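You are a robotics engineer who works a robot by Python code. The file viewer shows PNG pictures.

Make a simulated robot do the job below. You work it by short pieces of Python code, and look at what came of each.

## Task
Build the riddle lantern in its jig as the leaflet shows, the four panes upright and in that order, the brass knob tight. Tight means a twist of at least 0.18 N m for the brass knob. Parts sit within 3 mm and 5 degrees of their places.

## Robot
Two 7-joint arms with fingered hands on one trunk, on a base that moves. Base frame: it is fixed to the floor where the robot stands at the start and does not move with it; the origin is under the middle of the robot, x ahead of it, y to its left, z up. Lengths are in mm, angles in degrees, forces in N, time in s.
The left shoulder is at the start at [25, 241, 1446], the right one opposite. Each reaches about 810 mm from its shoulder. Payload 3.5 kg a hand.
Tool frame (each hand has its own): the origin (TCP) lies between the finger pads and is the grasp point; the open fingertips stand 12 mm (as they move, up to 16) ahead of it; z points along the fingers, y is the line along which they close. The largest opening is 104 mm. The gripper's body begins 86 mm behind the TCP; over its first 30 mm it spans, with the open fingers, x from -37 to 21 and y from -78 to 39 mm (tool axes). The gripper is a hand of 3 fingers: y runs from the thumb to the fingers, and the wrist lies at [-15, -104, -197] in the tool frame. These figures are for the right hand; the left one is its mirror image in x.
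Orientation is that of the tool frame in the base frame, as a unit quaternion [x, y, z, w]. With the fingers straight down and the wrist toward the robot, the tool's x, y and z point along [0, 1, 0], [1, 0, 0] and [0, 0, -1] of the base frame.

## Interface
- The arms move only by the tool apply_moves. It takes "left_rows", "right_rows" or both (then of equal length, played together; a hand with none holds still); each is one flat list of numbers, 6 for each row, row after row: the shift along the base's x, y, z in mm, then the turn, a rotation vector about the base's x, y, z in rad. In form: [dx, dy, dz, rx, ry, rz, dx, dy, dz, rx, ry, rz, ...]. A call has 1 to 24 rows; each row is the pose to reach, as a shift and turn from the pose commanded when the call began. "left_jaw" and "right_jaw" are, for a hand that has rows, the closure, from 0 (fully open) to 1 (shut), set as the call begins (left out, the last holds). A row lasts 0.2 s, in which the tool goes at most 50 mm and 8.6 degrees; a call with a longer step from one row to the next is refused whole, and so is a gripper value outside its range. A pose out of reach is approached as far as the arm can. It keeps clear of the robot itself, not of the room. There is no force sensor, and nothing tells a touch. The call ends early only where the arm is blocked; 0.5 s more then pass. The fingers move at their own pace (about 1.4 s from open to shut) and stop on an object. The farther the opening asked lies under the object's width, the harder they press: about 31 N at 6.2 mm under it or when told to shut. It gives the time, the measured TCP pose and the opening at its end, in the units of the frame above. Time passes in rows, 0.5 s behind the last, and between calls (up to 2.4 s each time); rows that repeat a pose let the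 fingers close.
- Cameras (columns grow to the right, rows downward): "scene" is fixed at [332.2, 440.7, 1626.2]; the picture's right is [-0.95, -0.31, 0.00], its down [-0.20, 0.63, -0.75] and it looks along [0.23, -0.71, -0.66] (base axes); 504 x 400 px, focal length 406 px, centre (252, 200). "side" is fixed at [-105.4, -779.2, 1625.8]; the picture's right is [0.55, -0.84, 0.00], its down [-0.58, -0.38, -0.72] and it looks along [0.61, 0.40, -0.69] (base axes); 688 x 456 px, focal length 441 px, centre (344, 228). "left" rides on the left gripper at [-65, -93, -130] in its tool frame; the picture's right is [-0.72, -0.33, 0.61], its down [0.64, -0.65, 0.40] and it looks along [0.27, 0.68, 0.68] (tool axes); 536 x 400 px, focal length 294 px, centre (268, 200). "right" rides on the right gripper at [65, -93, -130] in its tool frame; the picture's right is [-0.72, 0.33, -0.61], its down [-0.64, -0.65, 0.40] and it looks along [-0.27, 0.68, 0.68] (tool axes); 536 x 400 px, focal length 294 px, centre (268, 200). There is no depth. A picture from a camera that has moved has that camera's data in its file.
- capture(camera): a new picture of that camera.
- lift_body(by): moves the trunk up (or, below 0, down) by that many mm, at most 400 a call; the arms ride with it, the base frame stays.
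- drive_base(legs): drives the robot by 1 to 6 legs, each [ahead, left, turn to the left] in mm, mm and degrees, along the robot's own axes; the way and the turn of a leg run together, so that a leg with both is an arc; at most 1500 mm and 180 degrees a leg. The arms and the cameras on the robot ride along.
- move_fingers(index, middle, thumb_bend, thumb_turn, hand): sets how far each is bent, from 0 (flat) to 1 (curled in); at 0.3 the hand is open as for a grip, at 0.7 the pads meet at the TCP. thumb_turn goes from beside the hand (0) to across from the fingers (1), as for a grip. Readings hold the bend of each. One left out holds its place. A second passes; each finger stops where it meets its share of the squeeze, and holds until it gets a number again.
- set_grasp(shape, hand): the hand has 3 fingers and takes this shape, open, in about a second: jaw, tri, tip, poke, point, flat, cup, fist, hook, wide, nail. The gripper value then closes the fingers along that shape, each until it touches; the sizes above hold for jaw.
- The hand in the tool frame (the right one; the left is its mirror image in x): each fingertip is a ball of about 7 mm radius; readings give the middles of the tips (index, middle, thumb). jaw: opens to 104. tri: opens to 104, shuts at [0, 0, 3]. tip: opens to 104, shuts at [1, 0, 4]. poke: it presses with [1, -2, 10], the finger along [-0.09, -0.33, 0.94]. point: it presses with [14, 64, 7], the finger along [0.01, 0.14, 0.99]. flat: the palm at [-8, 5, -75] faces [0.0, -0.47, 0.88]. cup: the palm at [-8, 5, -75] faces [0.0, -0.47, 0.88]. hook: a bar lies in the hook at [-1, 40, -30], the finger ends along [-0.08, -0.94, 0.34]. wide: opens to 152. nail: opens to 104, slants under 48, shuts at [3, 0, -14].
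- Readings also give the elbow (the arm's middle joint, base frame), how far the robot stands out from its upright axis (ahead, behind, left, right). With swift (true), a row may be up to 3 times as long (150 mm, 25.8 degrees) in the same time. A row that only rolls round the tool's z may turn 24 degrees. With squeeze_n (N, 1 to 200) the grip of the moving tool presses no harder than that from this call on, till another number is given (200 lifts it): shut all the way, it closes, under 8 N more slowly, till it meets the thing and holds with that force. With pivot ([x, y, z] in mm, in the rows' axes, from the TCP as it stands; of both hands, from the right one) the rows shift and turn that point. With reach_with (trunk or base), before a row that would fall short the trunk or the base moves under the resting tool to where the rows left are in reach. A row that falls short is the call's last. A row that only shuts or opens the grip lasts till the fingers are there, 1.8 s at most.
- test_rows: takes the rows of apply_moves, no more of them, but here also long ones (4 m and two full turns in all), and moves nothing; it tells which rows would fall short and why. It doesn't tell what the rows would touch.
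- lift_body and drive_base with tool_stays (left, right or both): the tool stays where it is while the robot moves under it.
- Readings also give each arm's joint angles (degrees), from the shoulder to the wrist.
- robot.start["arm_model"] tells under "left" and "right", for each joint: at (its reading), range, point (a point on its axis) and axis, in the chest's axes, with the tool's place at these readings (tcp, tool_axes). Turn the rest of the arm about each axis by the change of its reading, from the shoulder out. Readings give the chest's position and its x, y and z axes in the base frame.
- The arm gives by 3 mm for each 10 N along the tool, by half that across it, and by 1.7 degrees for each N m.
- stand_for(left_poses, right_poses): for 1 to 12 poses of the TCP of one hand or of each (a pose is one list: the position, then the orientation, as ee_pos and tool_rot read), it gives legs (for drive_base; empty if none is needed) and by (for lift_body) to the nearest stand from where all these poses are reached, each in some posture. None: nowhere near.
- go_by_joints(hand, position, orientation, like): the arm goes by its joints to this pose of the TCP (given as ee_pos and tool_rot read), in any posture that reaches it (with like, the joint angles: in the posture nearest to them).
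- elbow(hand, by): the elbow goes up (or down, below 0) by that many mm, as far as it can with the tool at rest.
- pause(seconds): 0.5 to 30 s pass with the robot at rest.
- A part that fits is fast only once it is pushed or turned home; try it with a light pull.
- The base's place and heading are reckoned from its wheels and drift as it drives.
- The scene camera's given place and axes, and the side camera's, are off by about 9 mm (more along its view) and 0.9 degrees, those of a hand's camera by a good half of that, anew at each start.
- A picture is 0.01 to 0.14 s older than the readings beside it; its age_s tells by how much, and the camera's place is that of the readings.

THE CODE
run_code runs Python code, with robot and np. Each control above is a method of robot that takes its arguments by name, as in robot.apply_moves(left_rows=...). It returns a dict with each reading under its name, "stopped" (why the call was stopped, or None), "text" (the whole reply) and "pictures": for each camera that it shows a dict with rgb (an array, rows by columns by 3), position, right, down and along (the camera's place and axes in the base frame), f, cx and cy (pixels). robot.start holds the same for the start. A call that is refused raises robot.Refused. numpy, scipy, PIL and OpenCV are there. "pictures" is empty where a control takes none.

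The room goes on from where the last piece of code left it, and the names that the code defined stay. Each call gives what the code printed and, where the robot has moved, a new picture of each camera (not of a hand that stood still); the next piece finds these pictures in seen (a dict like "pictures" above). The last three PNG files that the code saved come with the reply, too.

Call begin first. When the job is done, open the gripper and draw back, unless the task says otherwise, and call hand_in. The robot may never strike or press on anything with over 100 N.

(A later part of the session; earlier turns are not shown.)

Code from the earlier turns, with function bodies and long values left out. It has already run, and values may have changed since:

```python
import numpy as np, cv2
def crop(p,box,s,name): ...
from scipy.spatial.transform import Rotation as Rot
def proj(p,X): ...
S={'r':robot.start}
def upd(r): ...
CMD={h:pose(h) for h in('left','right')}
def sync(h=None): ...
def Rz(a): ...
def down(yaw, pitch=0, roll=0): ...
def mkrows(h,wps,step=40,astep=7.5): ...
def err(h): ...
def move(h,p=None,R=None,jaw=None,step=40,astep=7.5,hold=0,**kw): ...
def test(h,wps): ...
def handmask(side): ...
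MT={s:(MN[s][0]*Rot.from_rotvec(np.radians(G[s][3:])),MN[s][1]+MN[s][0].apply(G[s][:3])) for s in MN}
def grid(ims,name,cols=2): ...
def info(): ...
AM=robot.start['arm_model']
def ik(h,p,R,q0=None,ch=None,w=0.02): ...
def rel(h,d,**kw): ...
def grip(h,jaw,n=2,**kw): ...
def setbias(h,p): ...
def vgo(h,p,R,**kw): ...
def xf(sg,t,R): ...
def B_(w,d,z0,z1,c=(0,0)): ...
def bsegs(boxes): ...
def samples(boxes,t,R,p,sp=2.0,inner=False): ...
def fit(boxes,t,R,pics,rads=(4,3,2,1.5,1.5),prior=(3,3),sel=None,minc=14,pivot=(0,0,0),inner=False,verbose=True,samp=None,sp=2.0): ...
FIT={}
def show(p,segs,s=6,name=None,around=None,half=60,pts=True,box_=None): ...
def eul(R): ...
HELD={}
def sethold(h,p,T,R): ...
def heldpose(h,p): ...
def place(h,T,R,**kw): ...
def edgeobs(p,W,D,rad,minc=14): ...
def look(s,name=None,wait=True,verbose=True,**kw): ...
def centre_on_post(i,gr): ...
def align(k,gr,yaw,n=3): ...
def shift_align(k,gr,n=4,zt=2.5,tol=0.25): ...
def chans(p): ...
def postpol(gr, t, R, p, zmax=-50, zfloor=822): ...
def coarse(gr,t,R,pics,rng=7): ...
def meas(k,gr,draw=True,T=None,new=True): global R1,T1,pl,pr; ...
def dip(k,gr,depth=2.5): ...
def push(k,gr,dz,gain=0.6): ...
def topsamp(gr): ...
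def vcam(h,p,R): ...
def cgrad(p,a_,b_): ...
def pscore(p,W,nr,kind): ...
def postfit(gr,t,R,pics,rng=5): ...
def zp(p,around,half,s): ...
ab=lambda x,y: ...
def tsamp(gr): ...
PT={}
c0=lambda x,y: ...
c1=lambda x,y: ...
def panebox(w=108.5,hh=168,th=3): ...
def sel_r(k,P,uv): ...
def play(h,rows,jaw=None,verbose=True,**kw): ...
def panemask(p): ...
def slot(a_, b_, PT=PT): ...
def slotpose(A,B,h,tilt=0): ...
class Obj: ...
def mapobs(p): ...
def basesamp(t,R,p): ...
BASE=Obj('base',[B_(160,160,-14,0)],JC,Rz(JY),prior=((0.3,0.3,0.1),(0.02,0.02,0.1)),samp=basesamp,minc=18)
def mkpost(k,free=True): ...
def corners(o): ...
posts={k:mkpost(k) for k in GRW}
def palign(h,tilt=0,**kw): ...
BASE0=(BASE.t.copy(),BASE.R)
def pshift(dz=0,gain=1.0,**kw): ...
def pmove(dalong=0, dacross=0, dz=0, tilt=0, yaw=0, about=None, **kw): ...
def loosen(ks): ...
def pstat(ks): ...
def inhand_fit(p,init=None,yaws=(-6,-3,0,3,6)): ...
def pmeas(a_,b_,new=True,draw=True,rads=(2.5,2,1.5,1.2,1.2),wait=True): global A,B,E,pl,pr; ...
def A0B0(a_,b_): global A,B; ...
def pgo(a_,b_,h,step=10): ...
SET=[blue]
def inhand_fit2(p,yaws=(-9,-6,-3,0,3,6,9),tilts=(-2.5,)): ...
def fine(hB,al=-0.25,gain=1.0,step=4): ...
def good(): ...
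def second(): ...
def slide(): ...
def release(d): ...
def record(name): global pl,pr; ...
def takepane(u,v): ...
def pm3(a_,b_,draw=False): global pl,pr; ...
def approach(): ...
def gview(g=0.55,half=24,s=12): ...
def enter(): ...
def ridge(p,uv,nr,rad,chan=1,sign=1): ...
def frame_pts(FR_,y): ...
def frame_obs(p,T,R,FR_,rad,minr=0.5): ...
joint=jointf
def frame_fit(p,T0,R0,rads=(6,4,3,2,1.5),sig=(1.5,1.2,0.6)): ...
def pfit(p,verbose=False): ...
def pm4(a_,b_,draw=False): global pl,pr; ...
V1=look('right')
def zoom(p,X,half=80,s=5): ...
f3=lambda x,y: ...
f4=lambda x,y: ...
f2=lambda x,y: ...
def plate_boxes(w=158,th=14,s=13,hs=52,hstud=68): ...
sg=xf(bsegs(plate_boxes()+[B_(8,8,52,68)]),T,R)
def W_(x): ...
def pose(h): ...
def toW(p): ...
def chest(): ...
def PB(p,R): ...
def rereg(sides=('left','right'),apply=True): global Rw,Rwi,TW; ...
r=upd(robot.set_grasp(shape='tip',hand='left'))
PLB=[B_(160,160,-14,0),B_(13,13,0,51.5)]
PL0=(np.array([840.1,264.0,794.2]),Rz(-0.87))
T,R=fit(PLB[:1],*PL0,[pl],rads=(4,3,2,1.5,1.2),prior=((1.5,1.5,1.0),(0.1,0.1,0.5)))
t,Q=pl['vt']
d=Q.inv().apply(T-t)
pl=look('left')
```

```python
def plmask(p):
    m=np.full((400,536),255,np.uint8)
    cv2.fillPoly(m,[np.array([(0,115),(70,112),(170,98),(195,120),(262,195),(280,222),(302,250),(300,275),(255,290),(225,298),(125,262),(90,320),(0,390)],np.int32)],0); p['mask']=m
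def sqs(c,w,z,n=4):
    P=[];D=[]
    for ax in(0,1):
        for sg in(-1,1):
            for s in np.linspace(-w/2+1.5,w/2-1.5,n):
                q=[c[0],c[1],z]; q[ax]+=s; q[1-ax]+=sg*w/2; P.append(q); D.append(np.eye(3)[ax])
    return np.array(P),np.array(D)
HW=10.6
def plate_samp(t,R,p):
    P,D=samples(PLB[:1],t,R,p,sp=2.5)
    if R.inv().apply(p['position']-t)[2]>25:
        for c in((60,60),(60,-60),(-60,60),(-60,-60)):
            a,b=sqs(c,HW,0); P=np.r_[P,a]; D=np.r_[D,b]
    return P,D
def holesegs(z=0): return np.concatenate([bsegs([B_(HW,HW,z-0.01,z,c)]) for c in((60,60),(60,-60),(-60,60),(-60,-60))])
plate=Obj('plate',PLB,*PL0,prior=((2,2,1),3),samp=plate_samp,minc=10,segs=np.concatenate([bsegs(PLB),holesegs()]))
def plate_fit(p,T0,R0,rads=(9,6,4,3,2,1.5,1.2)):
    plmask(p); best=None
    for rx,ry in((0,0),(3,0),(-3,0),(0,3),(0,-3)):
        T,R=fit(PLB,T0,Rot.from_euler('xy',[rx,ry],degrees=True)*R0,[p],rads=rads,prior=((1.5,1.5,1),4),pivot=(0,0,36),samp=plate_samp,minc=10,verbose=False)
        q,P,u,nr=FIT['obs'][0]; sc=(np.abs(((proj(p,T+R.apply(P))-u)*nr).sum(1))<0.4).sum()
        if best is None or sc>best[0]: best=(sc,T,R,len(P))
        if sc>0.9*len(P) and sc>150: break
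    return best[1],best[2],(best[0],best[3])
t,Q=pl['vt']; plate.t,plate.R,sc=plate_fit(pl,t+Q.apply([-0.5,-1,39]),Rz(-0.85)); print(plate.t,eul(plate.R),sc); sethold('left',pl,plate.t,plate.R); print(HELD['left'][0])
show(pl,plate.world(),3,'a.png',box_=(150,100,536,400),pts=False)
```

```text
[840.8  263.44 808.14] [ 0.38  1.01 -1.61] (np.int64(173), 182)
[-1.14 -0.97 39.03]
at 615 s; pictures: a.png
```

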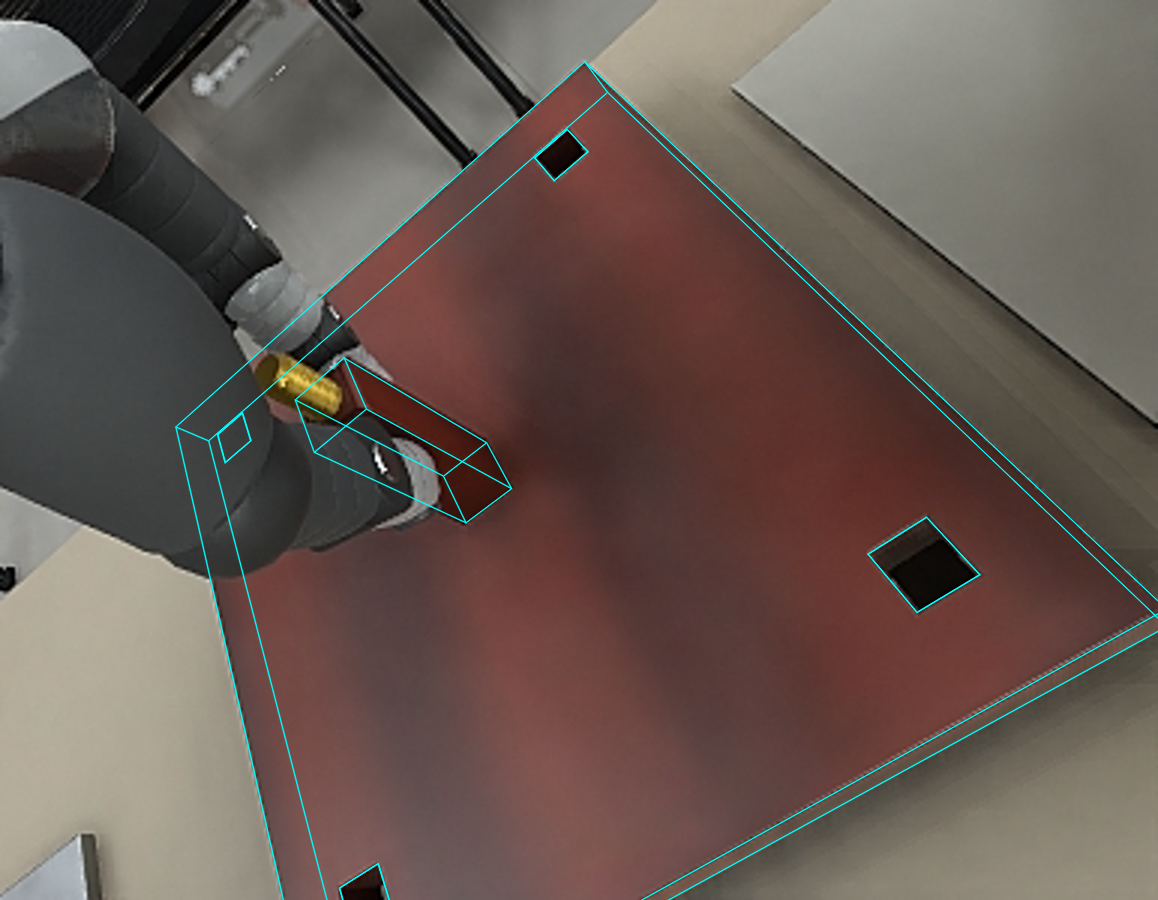

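```python
R_=CMD['left'][1]
play('left',mkrows('left',[([838,280,880],R_),([700,290,960],R_),([650,290,1100],R_)],step=18))
r=upd(robot.lift_body(by=230,tool_stays='both')); info(); print(err('left'),err('right'))
r=upd(robot.drive_base(legs=[[-50,-190,0]])); sync(); info()
upd(robot.pause(seconds=1)); rereg()
pl=look('left'); plate.t,plate.R,sc=plate_fit(pl,*heldpose('left',pl)); print(plate.t,eul(plate.R),sc); sethold('left',pl,plate.t,plate.R); print(HELD['left'][0])
```

```text
left at [ 649.44  290.83 1102.4 ] err [-0.56  0.83  2.4 ] [ 0.14  0.08 -0.33] gap 3.9 t 619.9
left tcp [ 648.31  290.41 1100.4 ] elbow [ 360.57  514.42 1343.7 ] q [89.5, 56.0, -97.5, 109.6, 52.0, -61.6, 64.3]
right tcp [ 501.18 -481.24 1094.3 ] elbow [ 107.83 -495.86 1323.  ] q [109.8, 107.2, -118.4, 101.5, 111.1, -39.0, -40.1]
chest [ 147.37   41.96 1355.8 ] bow 2.2408361952758025 [[0.9362, -0.3494, -0.0391], [0.3496, 0.9369, -0.0001], [0.0367, -0.0136, 0.9992]] [-453.0, 301.0]
(array([-1.69,  0.41,  0.4 ]), array([ 0.14,  0.08, -0.33])) (array([ 0.13, -0.06,  0.4 ]), array([-0.,  0., -0.]))
left tcp [ 599.13  101.73 1101.  ] elbow [ 310.98  326.55 1342.7 ] q [89.5, 56.0, -97.5, 109.7, 52.0, -61.7, 64.3]
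right tcp [ 451.82 -670.3  1093.3 ] elbow [  57.7  -684.57 1321.5 ] q [109.7, 107.2, -118.3, 101.5, 111.1, -39.1, -40.0]
chest [  97.5  -148.89 1356.1 ] bow 2.2179005235031646 [[0.9359, -0.3502, -0.0387], [0.3504, 0.9366, 0.0005], [0.0361, -0.0141, 0.9992]] [-451.0, 303.0]
loc left n 295 near 203 dx [-0.25 -1.32 -0.48 -0.06 -0.02 -0.1 ] sd [0.1  0.11 0.12] | vis-cmd [ 0.22 -0.79 -0.01] [-0.12 -0.02 -0.08]
loc right n 74 near 19 dx [-1.54 -0.19  1.11  0.04  0.11 -0.12] sd [0.68 0.95 0.79] | vis-cmd [-2.68 -0.59  0.95] [-0.06 -0.04 -0.07]
shift [-0.28  0.08] yaw -0.11656441140420126 res [ 0.06  0.38 -0.12 -0.06 -0.38  0.07]
loc3 left pts 286 edge 0 / 0 dx [ 0.   -0.33 -0.41 -0.05 -0.01  0.01] sd [0.1  0.11 0.11] | vis-cmd [0.34 0.43 0.06] [-0.11 -0.01  0.03]
[ 598.05   99.96 1061.91] [ 0.59  1.79 -2.21] (np.int64(184), 197)
[-1.13 -1.32 39.15]
at 627 s; pictures: scene, right, left, side
```

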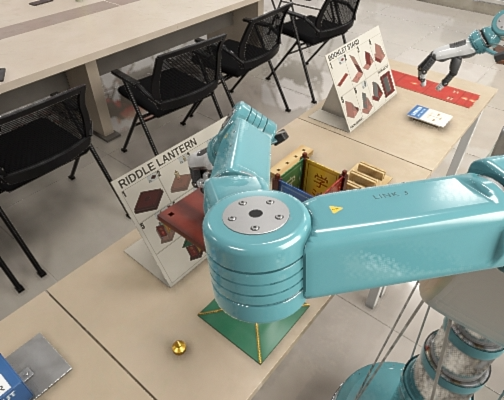

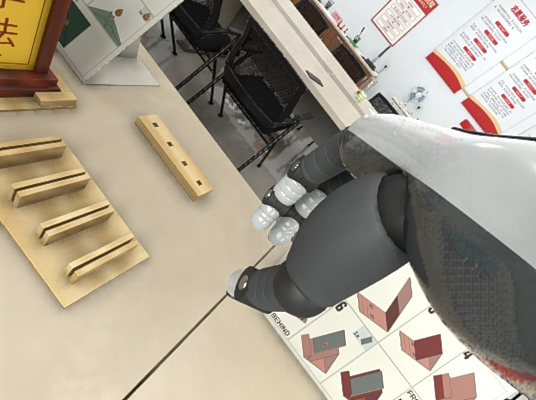

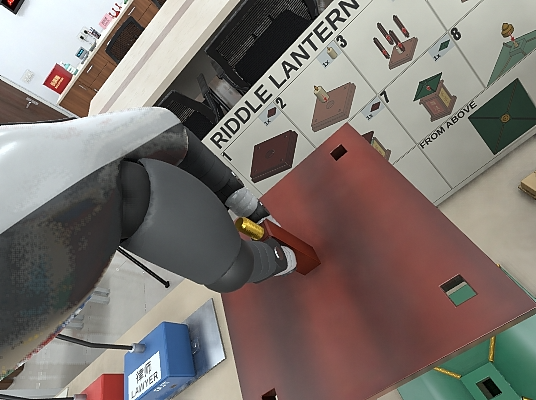

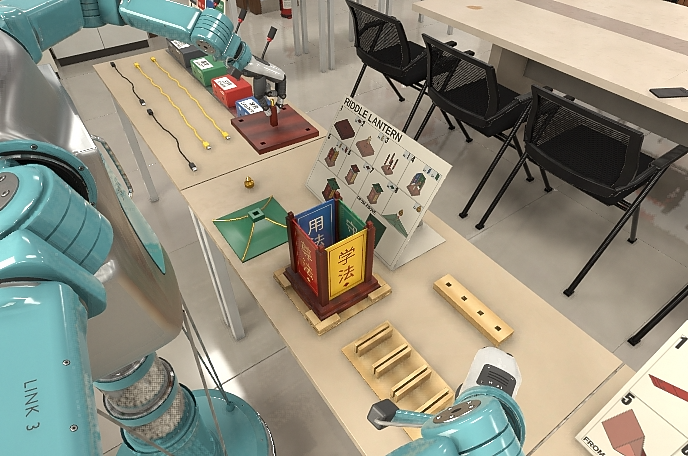

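```python
def campose(h,C,R): return np.array(C,float)-R.apply(MT[h][1])
tops=np.array([PT[k][0]+[0,0,12] for k in('FL','FR','BR','BL')])
for C,R_ in (([375,-395,1040],down(35,52)),([370,-400,1035],down(38,55)),([385,-420,1035],down(42,55))):
    p_=campose('right',C,R_); print(p_,np.round(proj(vcam('right',p_,R_),tops)).tolist(),np.round(proj(vcam('right',p_,R_),np.array([552,-202,1085.]))))
    test('right',[([470,-520,1080],down(30,35)),(p_,R_)])
```

```text
[ 541.57 -353.19 1035.38] [[-41.0, 81.0], [55.0, 182.0], [174.0, 231.0], [98.0, 161.0]] [160.  85.]
right hand would fall short: row 2 (row 2: joint 3, 5 at its end (1 is at the shoulder); short by 190.0 mm and 18.0 degrees; another posture of the arm reaches the last pose; with reach_with the robot looks for a place from which the rows are in reach)
right fingertips at the last pose, as now bent (base frame): [[400.0, -507.0, 1051.0], [405.0, -523.0, 1051.0], [375.0, -520.0, 1017.0]]
[ 534.17 -349.51 1038.78] [[-20.0, 108.0], [69.0, 198.0], [179.0, 247.0], [105.0, 182.0]] [166. 108.]
right hand would fall short: row 2 (row 2: joint 3, 5 at its end (1 is at the shoulder); short by 189.0 mm and 22.0 degrees; another posture of the arm reaches the last pose; with reach_with the robot looks for a place from which the rows are in reach)
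right fingertips at the last pose, as now bent (base frame): [[393.0, -500.0, 1055.0], [398.0, -516.0, 1055.0], [370.0, -514.0, 1020.0]]
[ 545.25 -358.18 1038.78] [[-21.0, 105.0], [51.0, 184.0], [174.0, 244.0], [106.0, 182.0]] [160. 104.]
right hand would fall short: row 2 (row 2: joint 3, 5 at its end (1 is at the shoulder); short by 186.0 mm and 23.0 degrees; another posture of the arm reaches the last pose; with reach_with the robot looks for a place from which the rows are in reach)
right fingertips at the last pose, as now bent (base frame): [[400.0, -511.0, 1055.0], [406.0, -527.0, 1055.0], [378.0, -526.0, 1020.0]]
at 627 s; pictures: scene, side
```

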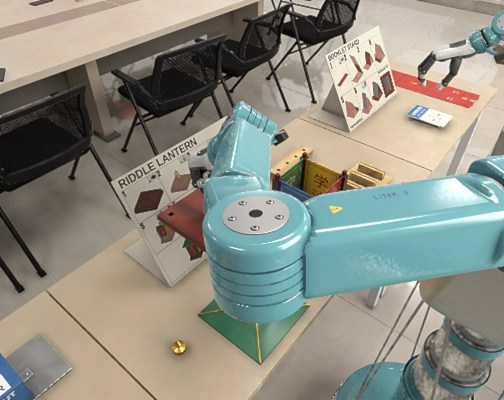

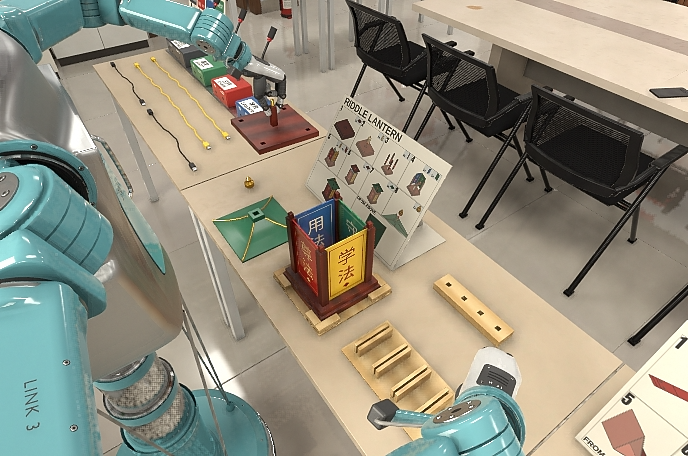

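```python
for C,R_ in (([440,-480,1045],down(60,48)),([420,-470,1045],down(55,48)),([460,-490,1045],down(66,45))):
    p_=campose('right',C,R_); print(p_,np.round(proj(vcam('right',p_,R_),tops)).tolist(),np.round(proj(vcam('right',p_,R_),np.array([552,-202,1085.]))))
    test('right',[([540,-560,1080],down(45,20)),(p_,R_)])
    print(ik('right',p_,R_,q0=[100,43,-114,120,31,-30,60])[:2])
print(AM['right']['range'])
```

```text
[ 572.94 -372.33 1029.2 ] [[54.0, 107.0], [64.0, 146.0], [195.0, 226.0], [157.0, 177.0]] [187.  96.]
every row is in reach
right fingertips at the last pose, as now bent (base frame): [[418.0, -529.0, 1044.0], [429.0, -542.0, 1044.0], [399.0, -553.0, 1012.0]]
(array([  67.25,   57.54, -108.35,   78.36,   32.55,   47.49,   35.53]), np.float64(0.021948201243390798))
[ 561.82 -374.32 1029.2 ] [[44.0, 101.0], [67.0, 149.0], [193.0, 223.0], [149.0, 172.0]] [183.  93.]
every row is in reach
right fingertips at the last pose, as now bent (base frame): [[408.0, -528.0, 1044.0], [418.0, -542.0, 1044.0], [387.0, -551.0, 1012.0]]
(array([  63.93,   61.72, -105.31,   86.14,   38.48,   41.51,   27.87]), np.float64(0.01898605559354872))
[ 580.53 -369.97 1020.86] [[84.0, 105.0], [82.0, 133.0], [210.0, 218.0], [179.0, 174.0]] [205.  91.]
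every row is in reach
right fingertips at the last pose, as now bent (base frame): [[425.0, -528.0, 1034.0], [437.0, -540.0, 1034.0], [407.0, -555.0, 1004.0]]
(array([  71.03,   52.42, -112.79,   69.94,   26.48,   52.89,   42.83]), np.float64(0.027346737423154955))
[[-66.0, 170.0], [-23.0, 147.0], [-147.0, 147.0], [2.0, 144.0], [-164.0, 164.0], [-115.0, 115.0], [-172.0, 172.0]]
at 627 s; pictures: scene, side
```

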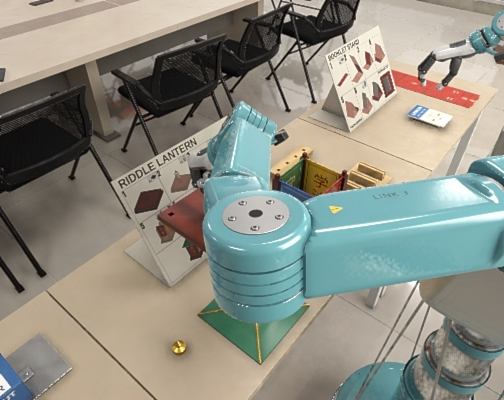

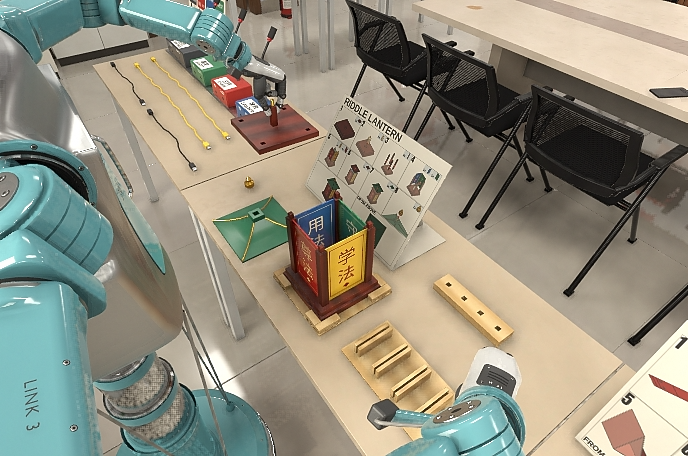

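```python
R_=down(55,48); p_=campose('right',[420,-470,1048],R_)
play('right',mkrows('right',[([540,-560,1080],down(45,20)),(p_,R_)],step=30,astep=6))
pr=look('right'); pr['mask']=handmask('right')
loosen(list(posts))
for k in posts: posts[k].t,posts[k].R=PT[k]
BASE.t,BASE.R=BASE0
V1['mask']=handmask('right')
joint([BASE]+list(posts.values())+SET,[pr,V1]); pstat(list(posts))
sg=np.concatenate([o.world() for o in posts.values()])
grid([show(pr,sg,12,around=PT[k][0]+[0,0,6],half=22,pts=False) for k in('FL','BL','FR','BR')],'a.png',2)
```

```text
right at [ 560.91 -374.06 1033.7 ] err [-0.91  0.26  1.5 ] [ 0.06 -0.23 -0.09] gap 27.7 t 630.2
loc3 right pts 78 edge 11 / 19 dx [ 0.71  0.12  0.21 -0.08 -0.06  0.06] sd [0.22 0.25 0.33] | vis-cmd [-0.42  0.96  0.82] [-0.07 -0.17 -0.08]
Traceback (most recent call last):
  File "code159", line 8, in <module>
    joint([BASE]+list(posts.values())+SET,[pr,V1]); pstat(list(posts))
    ~~~~~^^^^^^^^^^^^^^^^^^^^^^^^^^^^^^^^^^^^^^^^^
  File "code72", line 7, in s
    P,D=s0(t,R,p); k=P[:,2]>-150
        ~~^^^^^^^
  File "code36", line 4, in s
    P,D=samples(PB,t,R,p,inner=True); k=(P[:,2]<zmax)
        ~~~~~~~^^^^^^^^^^^^^^^^^^^^^
  File "code34", line 13, in samples
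    for bi,(lo,hi) in enumerate(boxes):
                      ~~~~~~~~~^^^^^^^
TypeError: 'function' object is not iterable
at 631 s; pictures: scene, right, side
```

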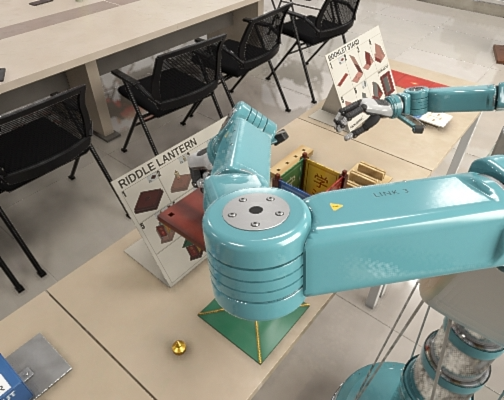

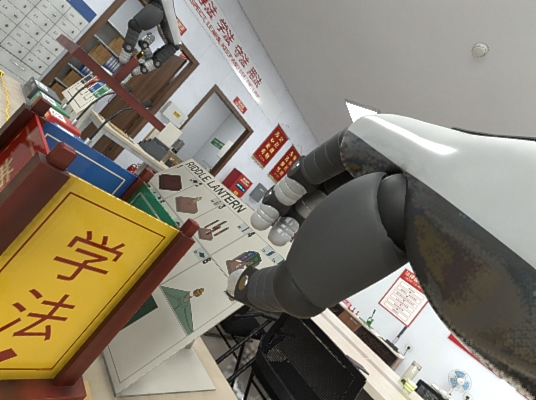

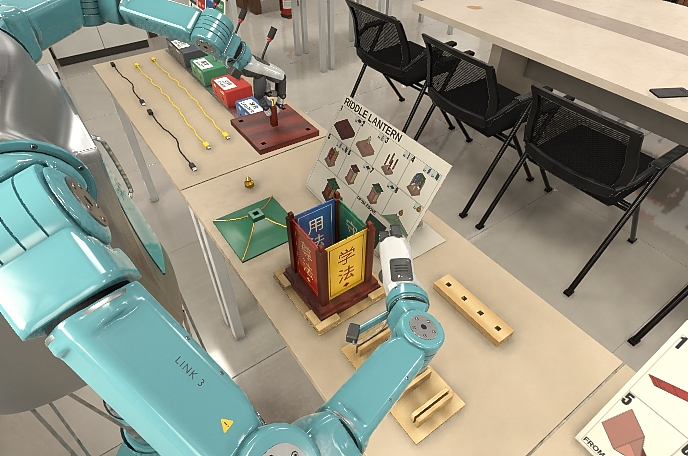

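```python
basepose=PB; PB=posts['FL'].boxes; print(PB)
for o in SET: o.prior=((0.3,0.3,0.5),(0.15,0.15,0.3))
joint([BASE]+list(posts.values())+SET,[pr,V1]); pstat(list(posts)); print([(o.name,o.t) for o in SET])
for o in SET: o.prior=None
sg=np.concatenate([o.world() for o in posts.values()])
grid([show(pr,sg,12,around=PT[k][0]+[0,0,6],half=22,pts=False) for k in('FL','BL','FR','BR')],'a.png',2)
TT={k:posts[k].t+posts[k].R.apply([0,0,15]) for k in posts}
def sqfit(TT):
    P=np.array([TT[k][:2] for k in('BL','BR','FR','FL')]); c=P.mean(0); M=np.array([[60,60],[60,-60],[-60,-60],[-60,60.]])
    a=np.arctan2((M[:,0]*(P-c)[:,1]-M[:,1]*(P-c)[:,0]).sum(),(M*(P-c)).sum()); res=P-c-Rz(np.degrees(a)).apply(np.c_[M,np.zeros(4)])[:,:2]
    return c,np.degrees(a),res
print(sqfit(TT))
```

```text
[(array([  -9.,   -9., -166.]), array([9. , 9. , 3.3])), (array([-5. , -5. ,  3.3]), array([ 5. ,  5. , 17.3])), (array([  -4.9,   -4.9, -179.5]), array([   4.9,    4.9, -166. ]))]
base/r:7(0.05) BR/r:294(0.27) BL/r:109(0.28) FR/r:132(0.28) FL/r:113(0.22) blue/r:49(0.19) green/r:45(0.24) yellow/r:68(0.05) red/r:41(0.06) base/r:3(0.20) BR/r:318(0.21) BL/r:173(0.13) FR/r:267(0.12) FL/r:133(0.09) blue/r:49(0.07) green/r:50(0.62) yellow/r:55(0.06) red/r:101(0.07)
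   posts {'BR': [-0.11, 0.04, -0.03], 'BL': [0.1, -0.09, -0.01], 'FR': [-0.24, 0.2, 0.02], 'FL': [0.45, 0.01, -0.01]}
[('blue', array([ 552.72, -141.9 ,  987.85])), ('green', array([ 611.17, -203.2 ,  987.26])), ('yellow', array([ 550.76, -261.93,  988.78])), ('red', array([ 491.24, -201.3 ,  988.76]))]
(array([ 551.79, -202.22]), np.float64(-1.0726457489681547), array([[ 0.07, -0.02],
       [-0.09,  0.22],
       [-0.11, -0.13],
       [ 0.13, -0.07]]))
at 631 s; pictures: a.png
```

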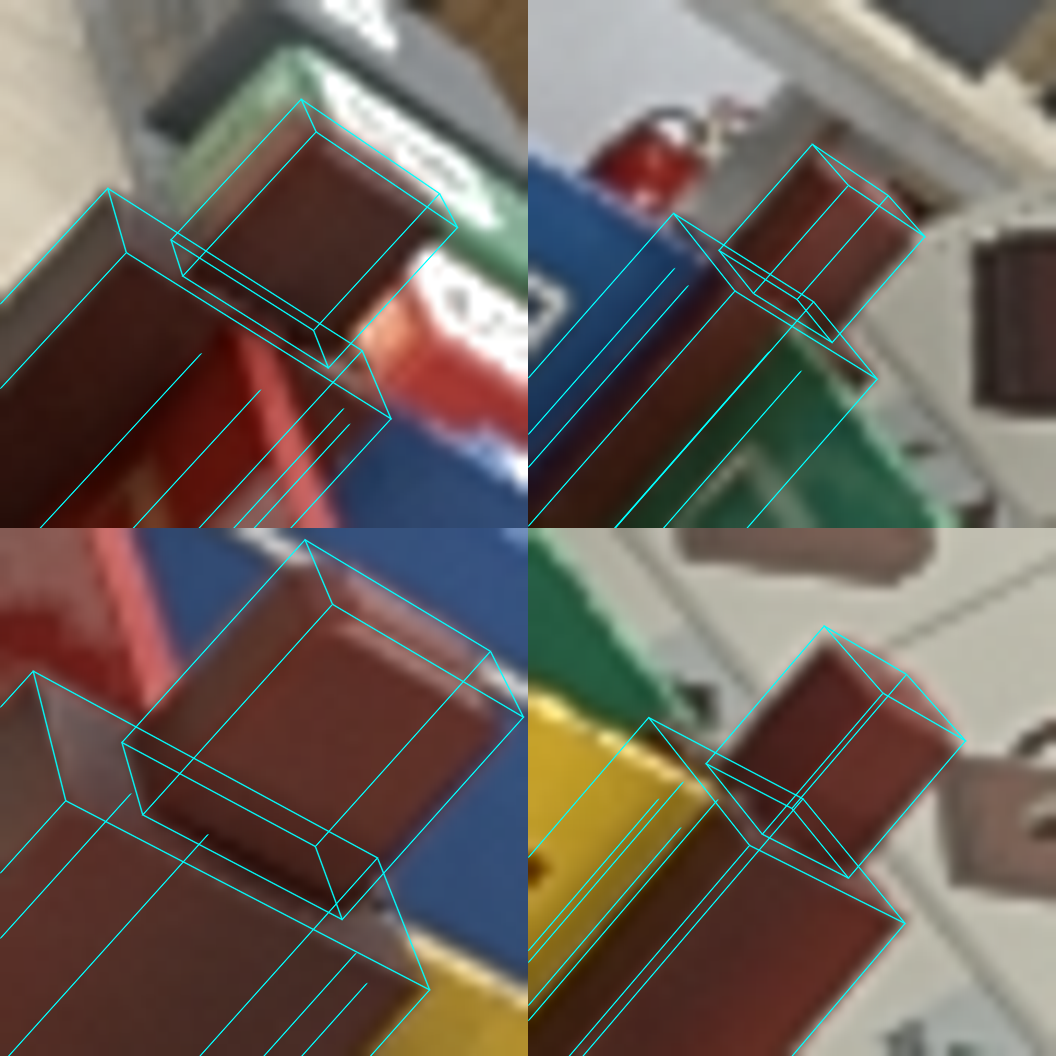

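```python
for k in posts: PT[k]=(posts[k].t.copy(),posts[k].R)
LC=np.array([551.8,-202.2,1003.1]); LY=-1.05
def qmeas(draw=False,ks=()):
    global pl,pr,EP
    pl=look('left',verbose=False); pr=look('right',wait=False,verbose=False); pr['mask']=handmask('right')
    plate.t,plate.R,sc=plate_fit(pl,*heldpose('left',pl),rads=(6,4,3,2,1.5,1.2))
    loosen(ks)
    for k in posts: posts[k].t,posts[k].R=PT[k]
    BASE.t,BASE.R=BASE0
    joint([BASE,plate]+list(posts.values())+SET,[pl,pr],rads=(2.5,2,1.5,1.2,1.2),verbose=draw)
    EP={k:plate.t+plate.R.apply([x,y,-14])-(posts[k].t+posts[k].R.apply([0,0,17.3])) for k,(x,y) in dict(FL=(-60,60),FR=(-60,-60),BL=(60,60),BR=(60,-60)).items()}
    print(sc,'plate',plate.t-LC,eul(plate.R)-[0,0,LY],'| vis-cmd',pl['vt'][0]-CMD['left'][0]); print('   ',{k:np.round(v,1).tolist() for k,v in EP.items()})
    sethold('left',pl,plate.t,plate.R)
    if draw:
        sg=np.concatenate([plate.world()]+[o.world() for o in posts.values()])
        show(pr,sg,5,'a.png',box_=(0,40,250,280),pts=False); show(pl,sg,3,'b.png',box_=(150,100,536,400),pts=False)
T,R=heldpose('left',pl)
place('left',[570,-50,1062],Rz(LY),step=20,astep=1)
place('left',LC+[0,0,35],Rz(LY),step=15,astep=1)
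qmeas(True)
```

```text
left at [ 570.5   -48.16 1101.2 ] err [0.72 0.75 0.1 ] [-0.08  0.18  0.01] gap 4.0 t 632.8
left at [ 550.98 -201.27 1077.4 ] err [-0.59 -0.15  0.2 ] [-0.08  0.18  0.01] gap 4.0 t 635.6
plate/l:189(0.08) FR/l:68(0.08) red/l:49(0.03) base/r:7(0.09) plate/r:253(0.21) BR/r:297(0.29) BL/r:80(0.35) FR/r:137(0.20) FL/r:109(0.27) blue/r:49(0.17) green/r:45(0.77) yellow/r:68(0.26) red/r:40(0.11)
(np.int64(168), 190) plate [-1.51 -0.45 34.88] [0.13 0.2  1.07] | vis-cmd [-0.74  0.17 -0.08]
    {'FL': [-2.7, -1.6, 21.2], 'FR': [-0.2, -1.9, 20.7], 'BL': [-2.9, 0.9, 20.9], 'BR': [-0.3, 0.4, 20.6]}
at 636 s; pictures: scene, left, side, a.png, b.png
```

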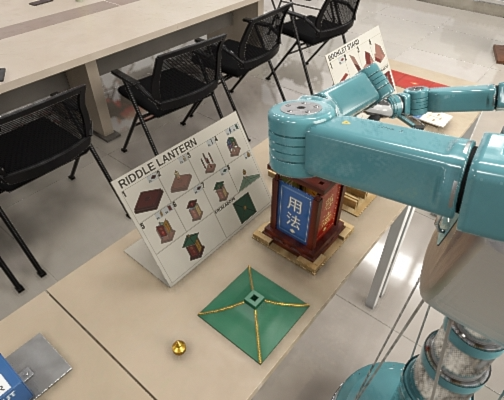

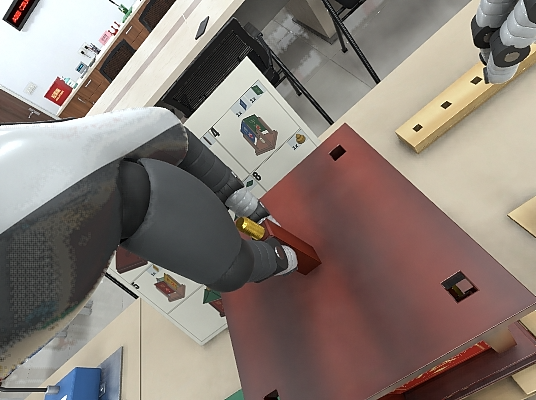

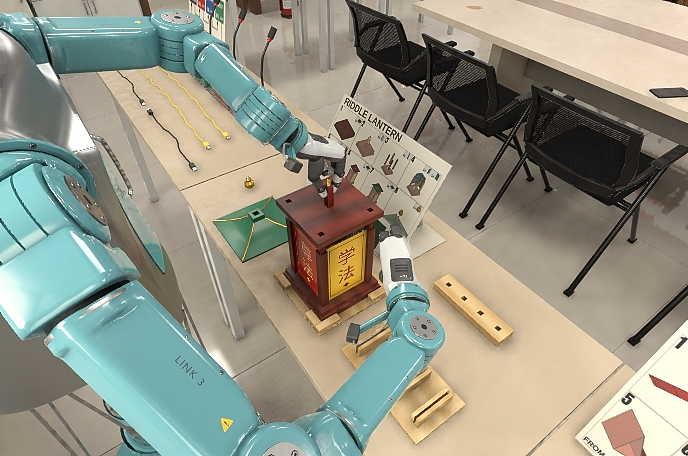

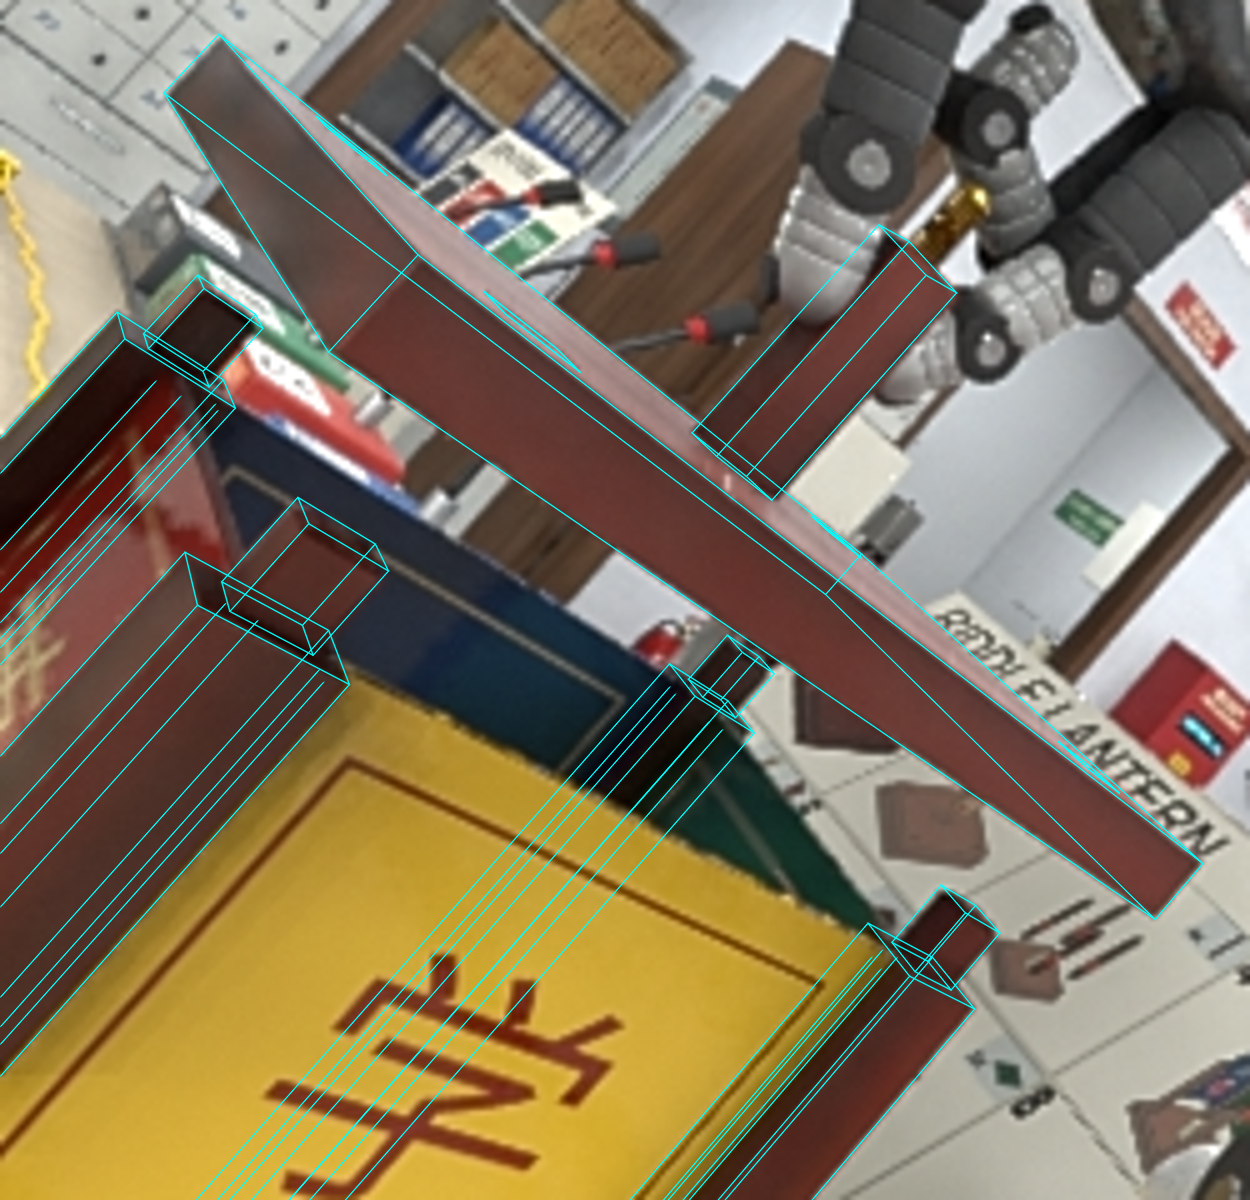

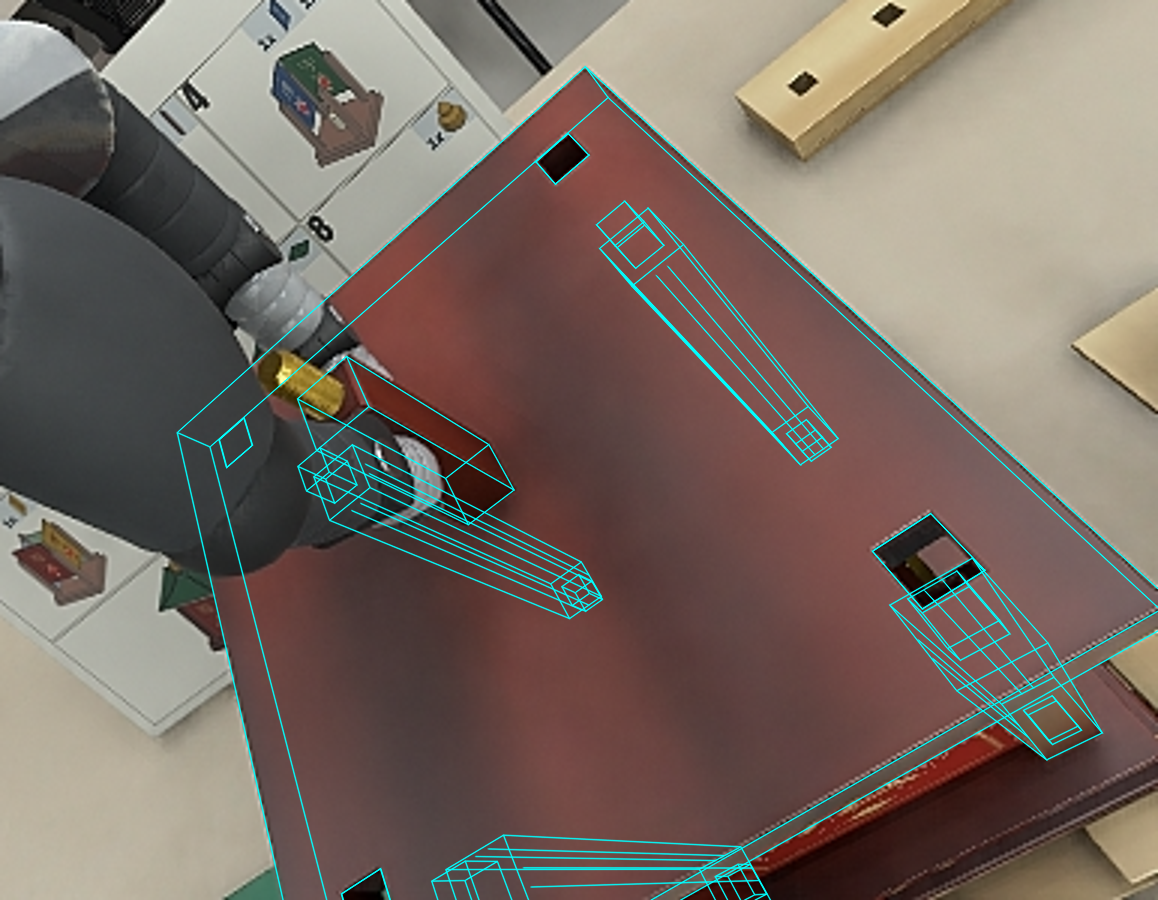

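```python
place('left',LC+[0,0,18],Rz(LY),step=5,astep=1); qmeas()
for it in range(5):
    e=np.array(list(EP.values()))
    if np.abs(e[:,:2]).max()<0.7 and np.ptp(e[:,2])<1.3: break
    place('left',LC+[0,0,17],Rz(LY),step=3,astep=1); qmeas()
sg=np.concatenate([plate.world()]+[o.world() for o in posts.values()])
show(pl,sg,12,'b.png',around=PT['FR'][0]+[0,0,25],half=35,pts=False)
```

```text
left at [ 553.19 -200.03 1060.1 ] err [ 0.21  0.54 -0.21] [-0.16  0.25  0.15] gap 4.0 t 637.2
(np.int64(159), 190) plate [ 0.7   0.63 17.71] [-0.18 -0.06  0.04] | vis-cmd [-0.24  1.04 -0.28]
    {'FL': [0.5, 0.5, 3.4], 'FR': [1.1, 0.4, 3.7], 'BL': [0.6, 0.7, 3.6], 'BR': [1.0, 0.2, 4.0]}
left at [ 552.1  -200.54 1059.4 ] err [-0.23  0.8  -0.21] [-0.34  0.18  0.19] gap 4.0 t 638.2
(np.int64(160), 189) plate [ 0.14  0.15 16.85] [-0.02 -0.07  0.02] | vis-cmd [-0.17  1.24 -0.4 ]
    {'FL': [-0.0, 0.1, 2.7], 'FR': [0.5, 0.0, 2.6], 'BL': [0.1, 0.2, 2.9], 'BR': [0.4, -0.2, 3.0]}
at 639 s; pictures: scene, left, side, b.png
```

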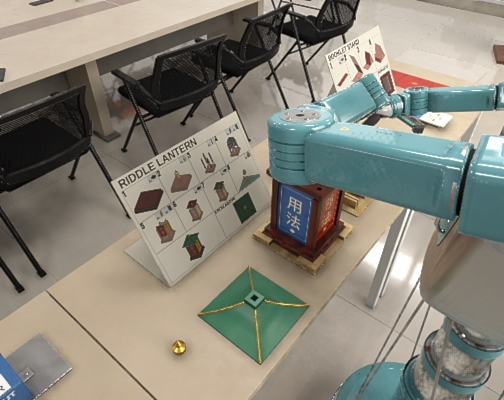

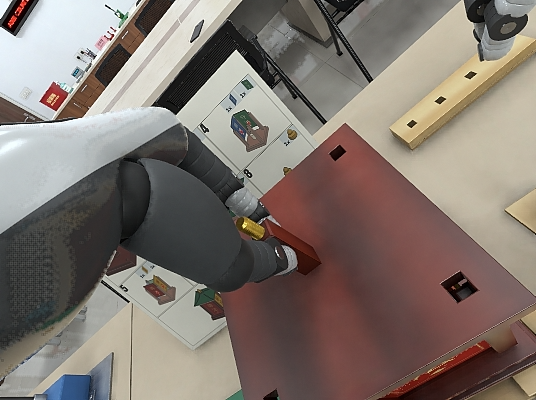

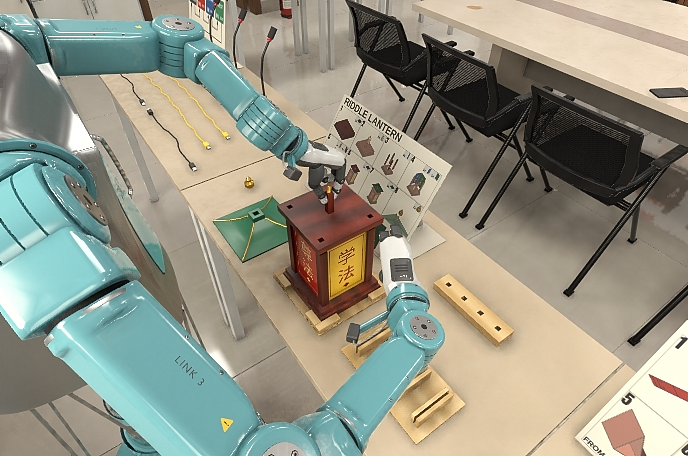

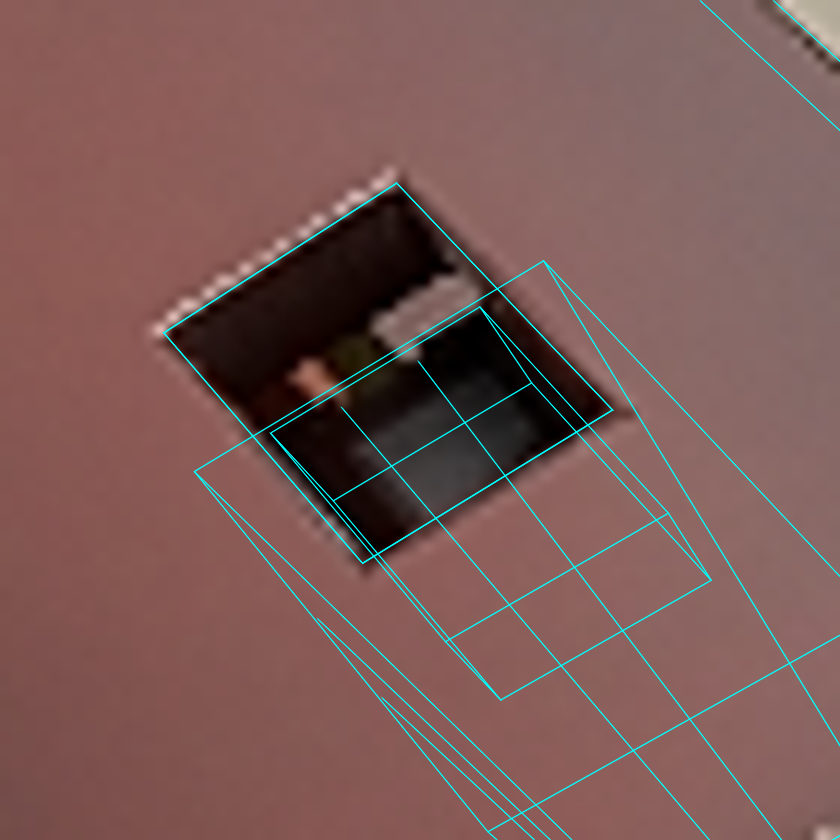

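```python
rel('left',[0,0,-7],step=1.5); qmeas(True,list(posts))
```

```text
left at [ 552.94 -201.4  1052.6 ] err [ 0.61 -0.06 -0.01] [-0.34  0.18  0.19] gap 4.0 t 640.1
plate/l:188(0.11) FR/l:41(0.10) red/l:49(0.04) base/r:7(0.17) plate/r:316(0.19) BR/r:267(0.19) FR/r:115(0.16) FL/r:23(0.02) yellow/r:69(1.02)
(np.int64(163), 188) plate [ 0.36 -0.54 10.33] [-0.07  0.14 -0.32] | vis-cmd [ 0.53  0.27 -0.08]
    {'FL': [0.1, -0.1, -3.6], 'FR': [-0.2, -1.8, -3.6], 'BL': [0.6, -0.8, -3.9], 'BR': [-1.9, -3.0, -3.6]}
at 641 s; pictures: scene, left, side, a.png, b.png
```

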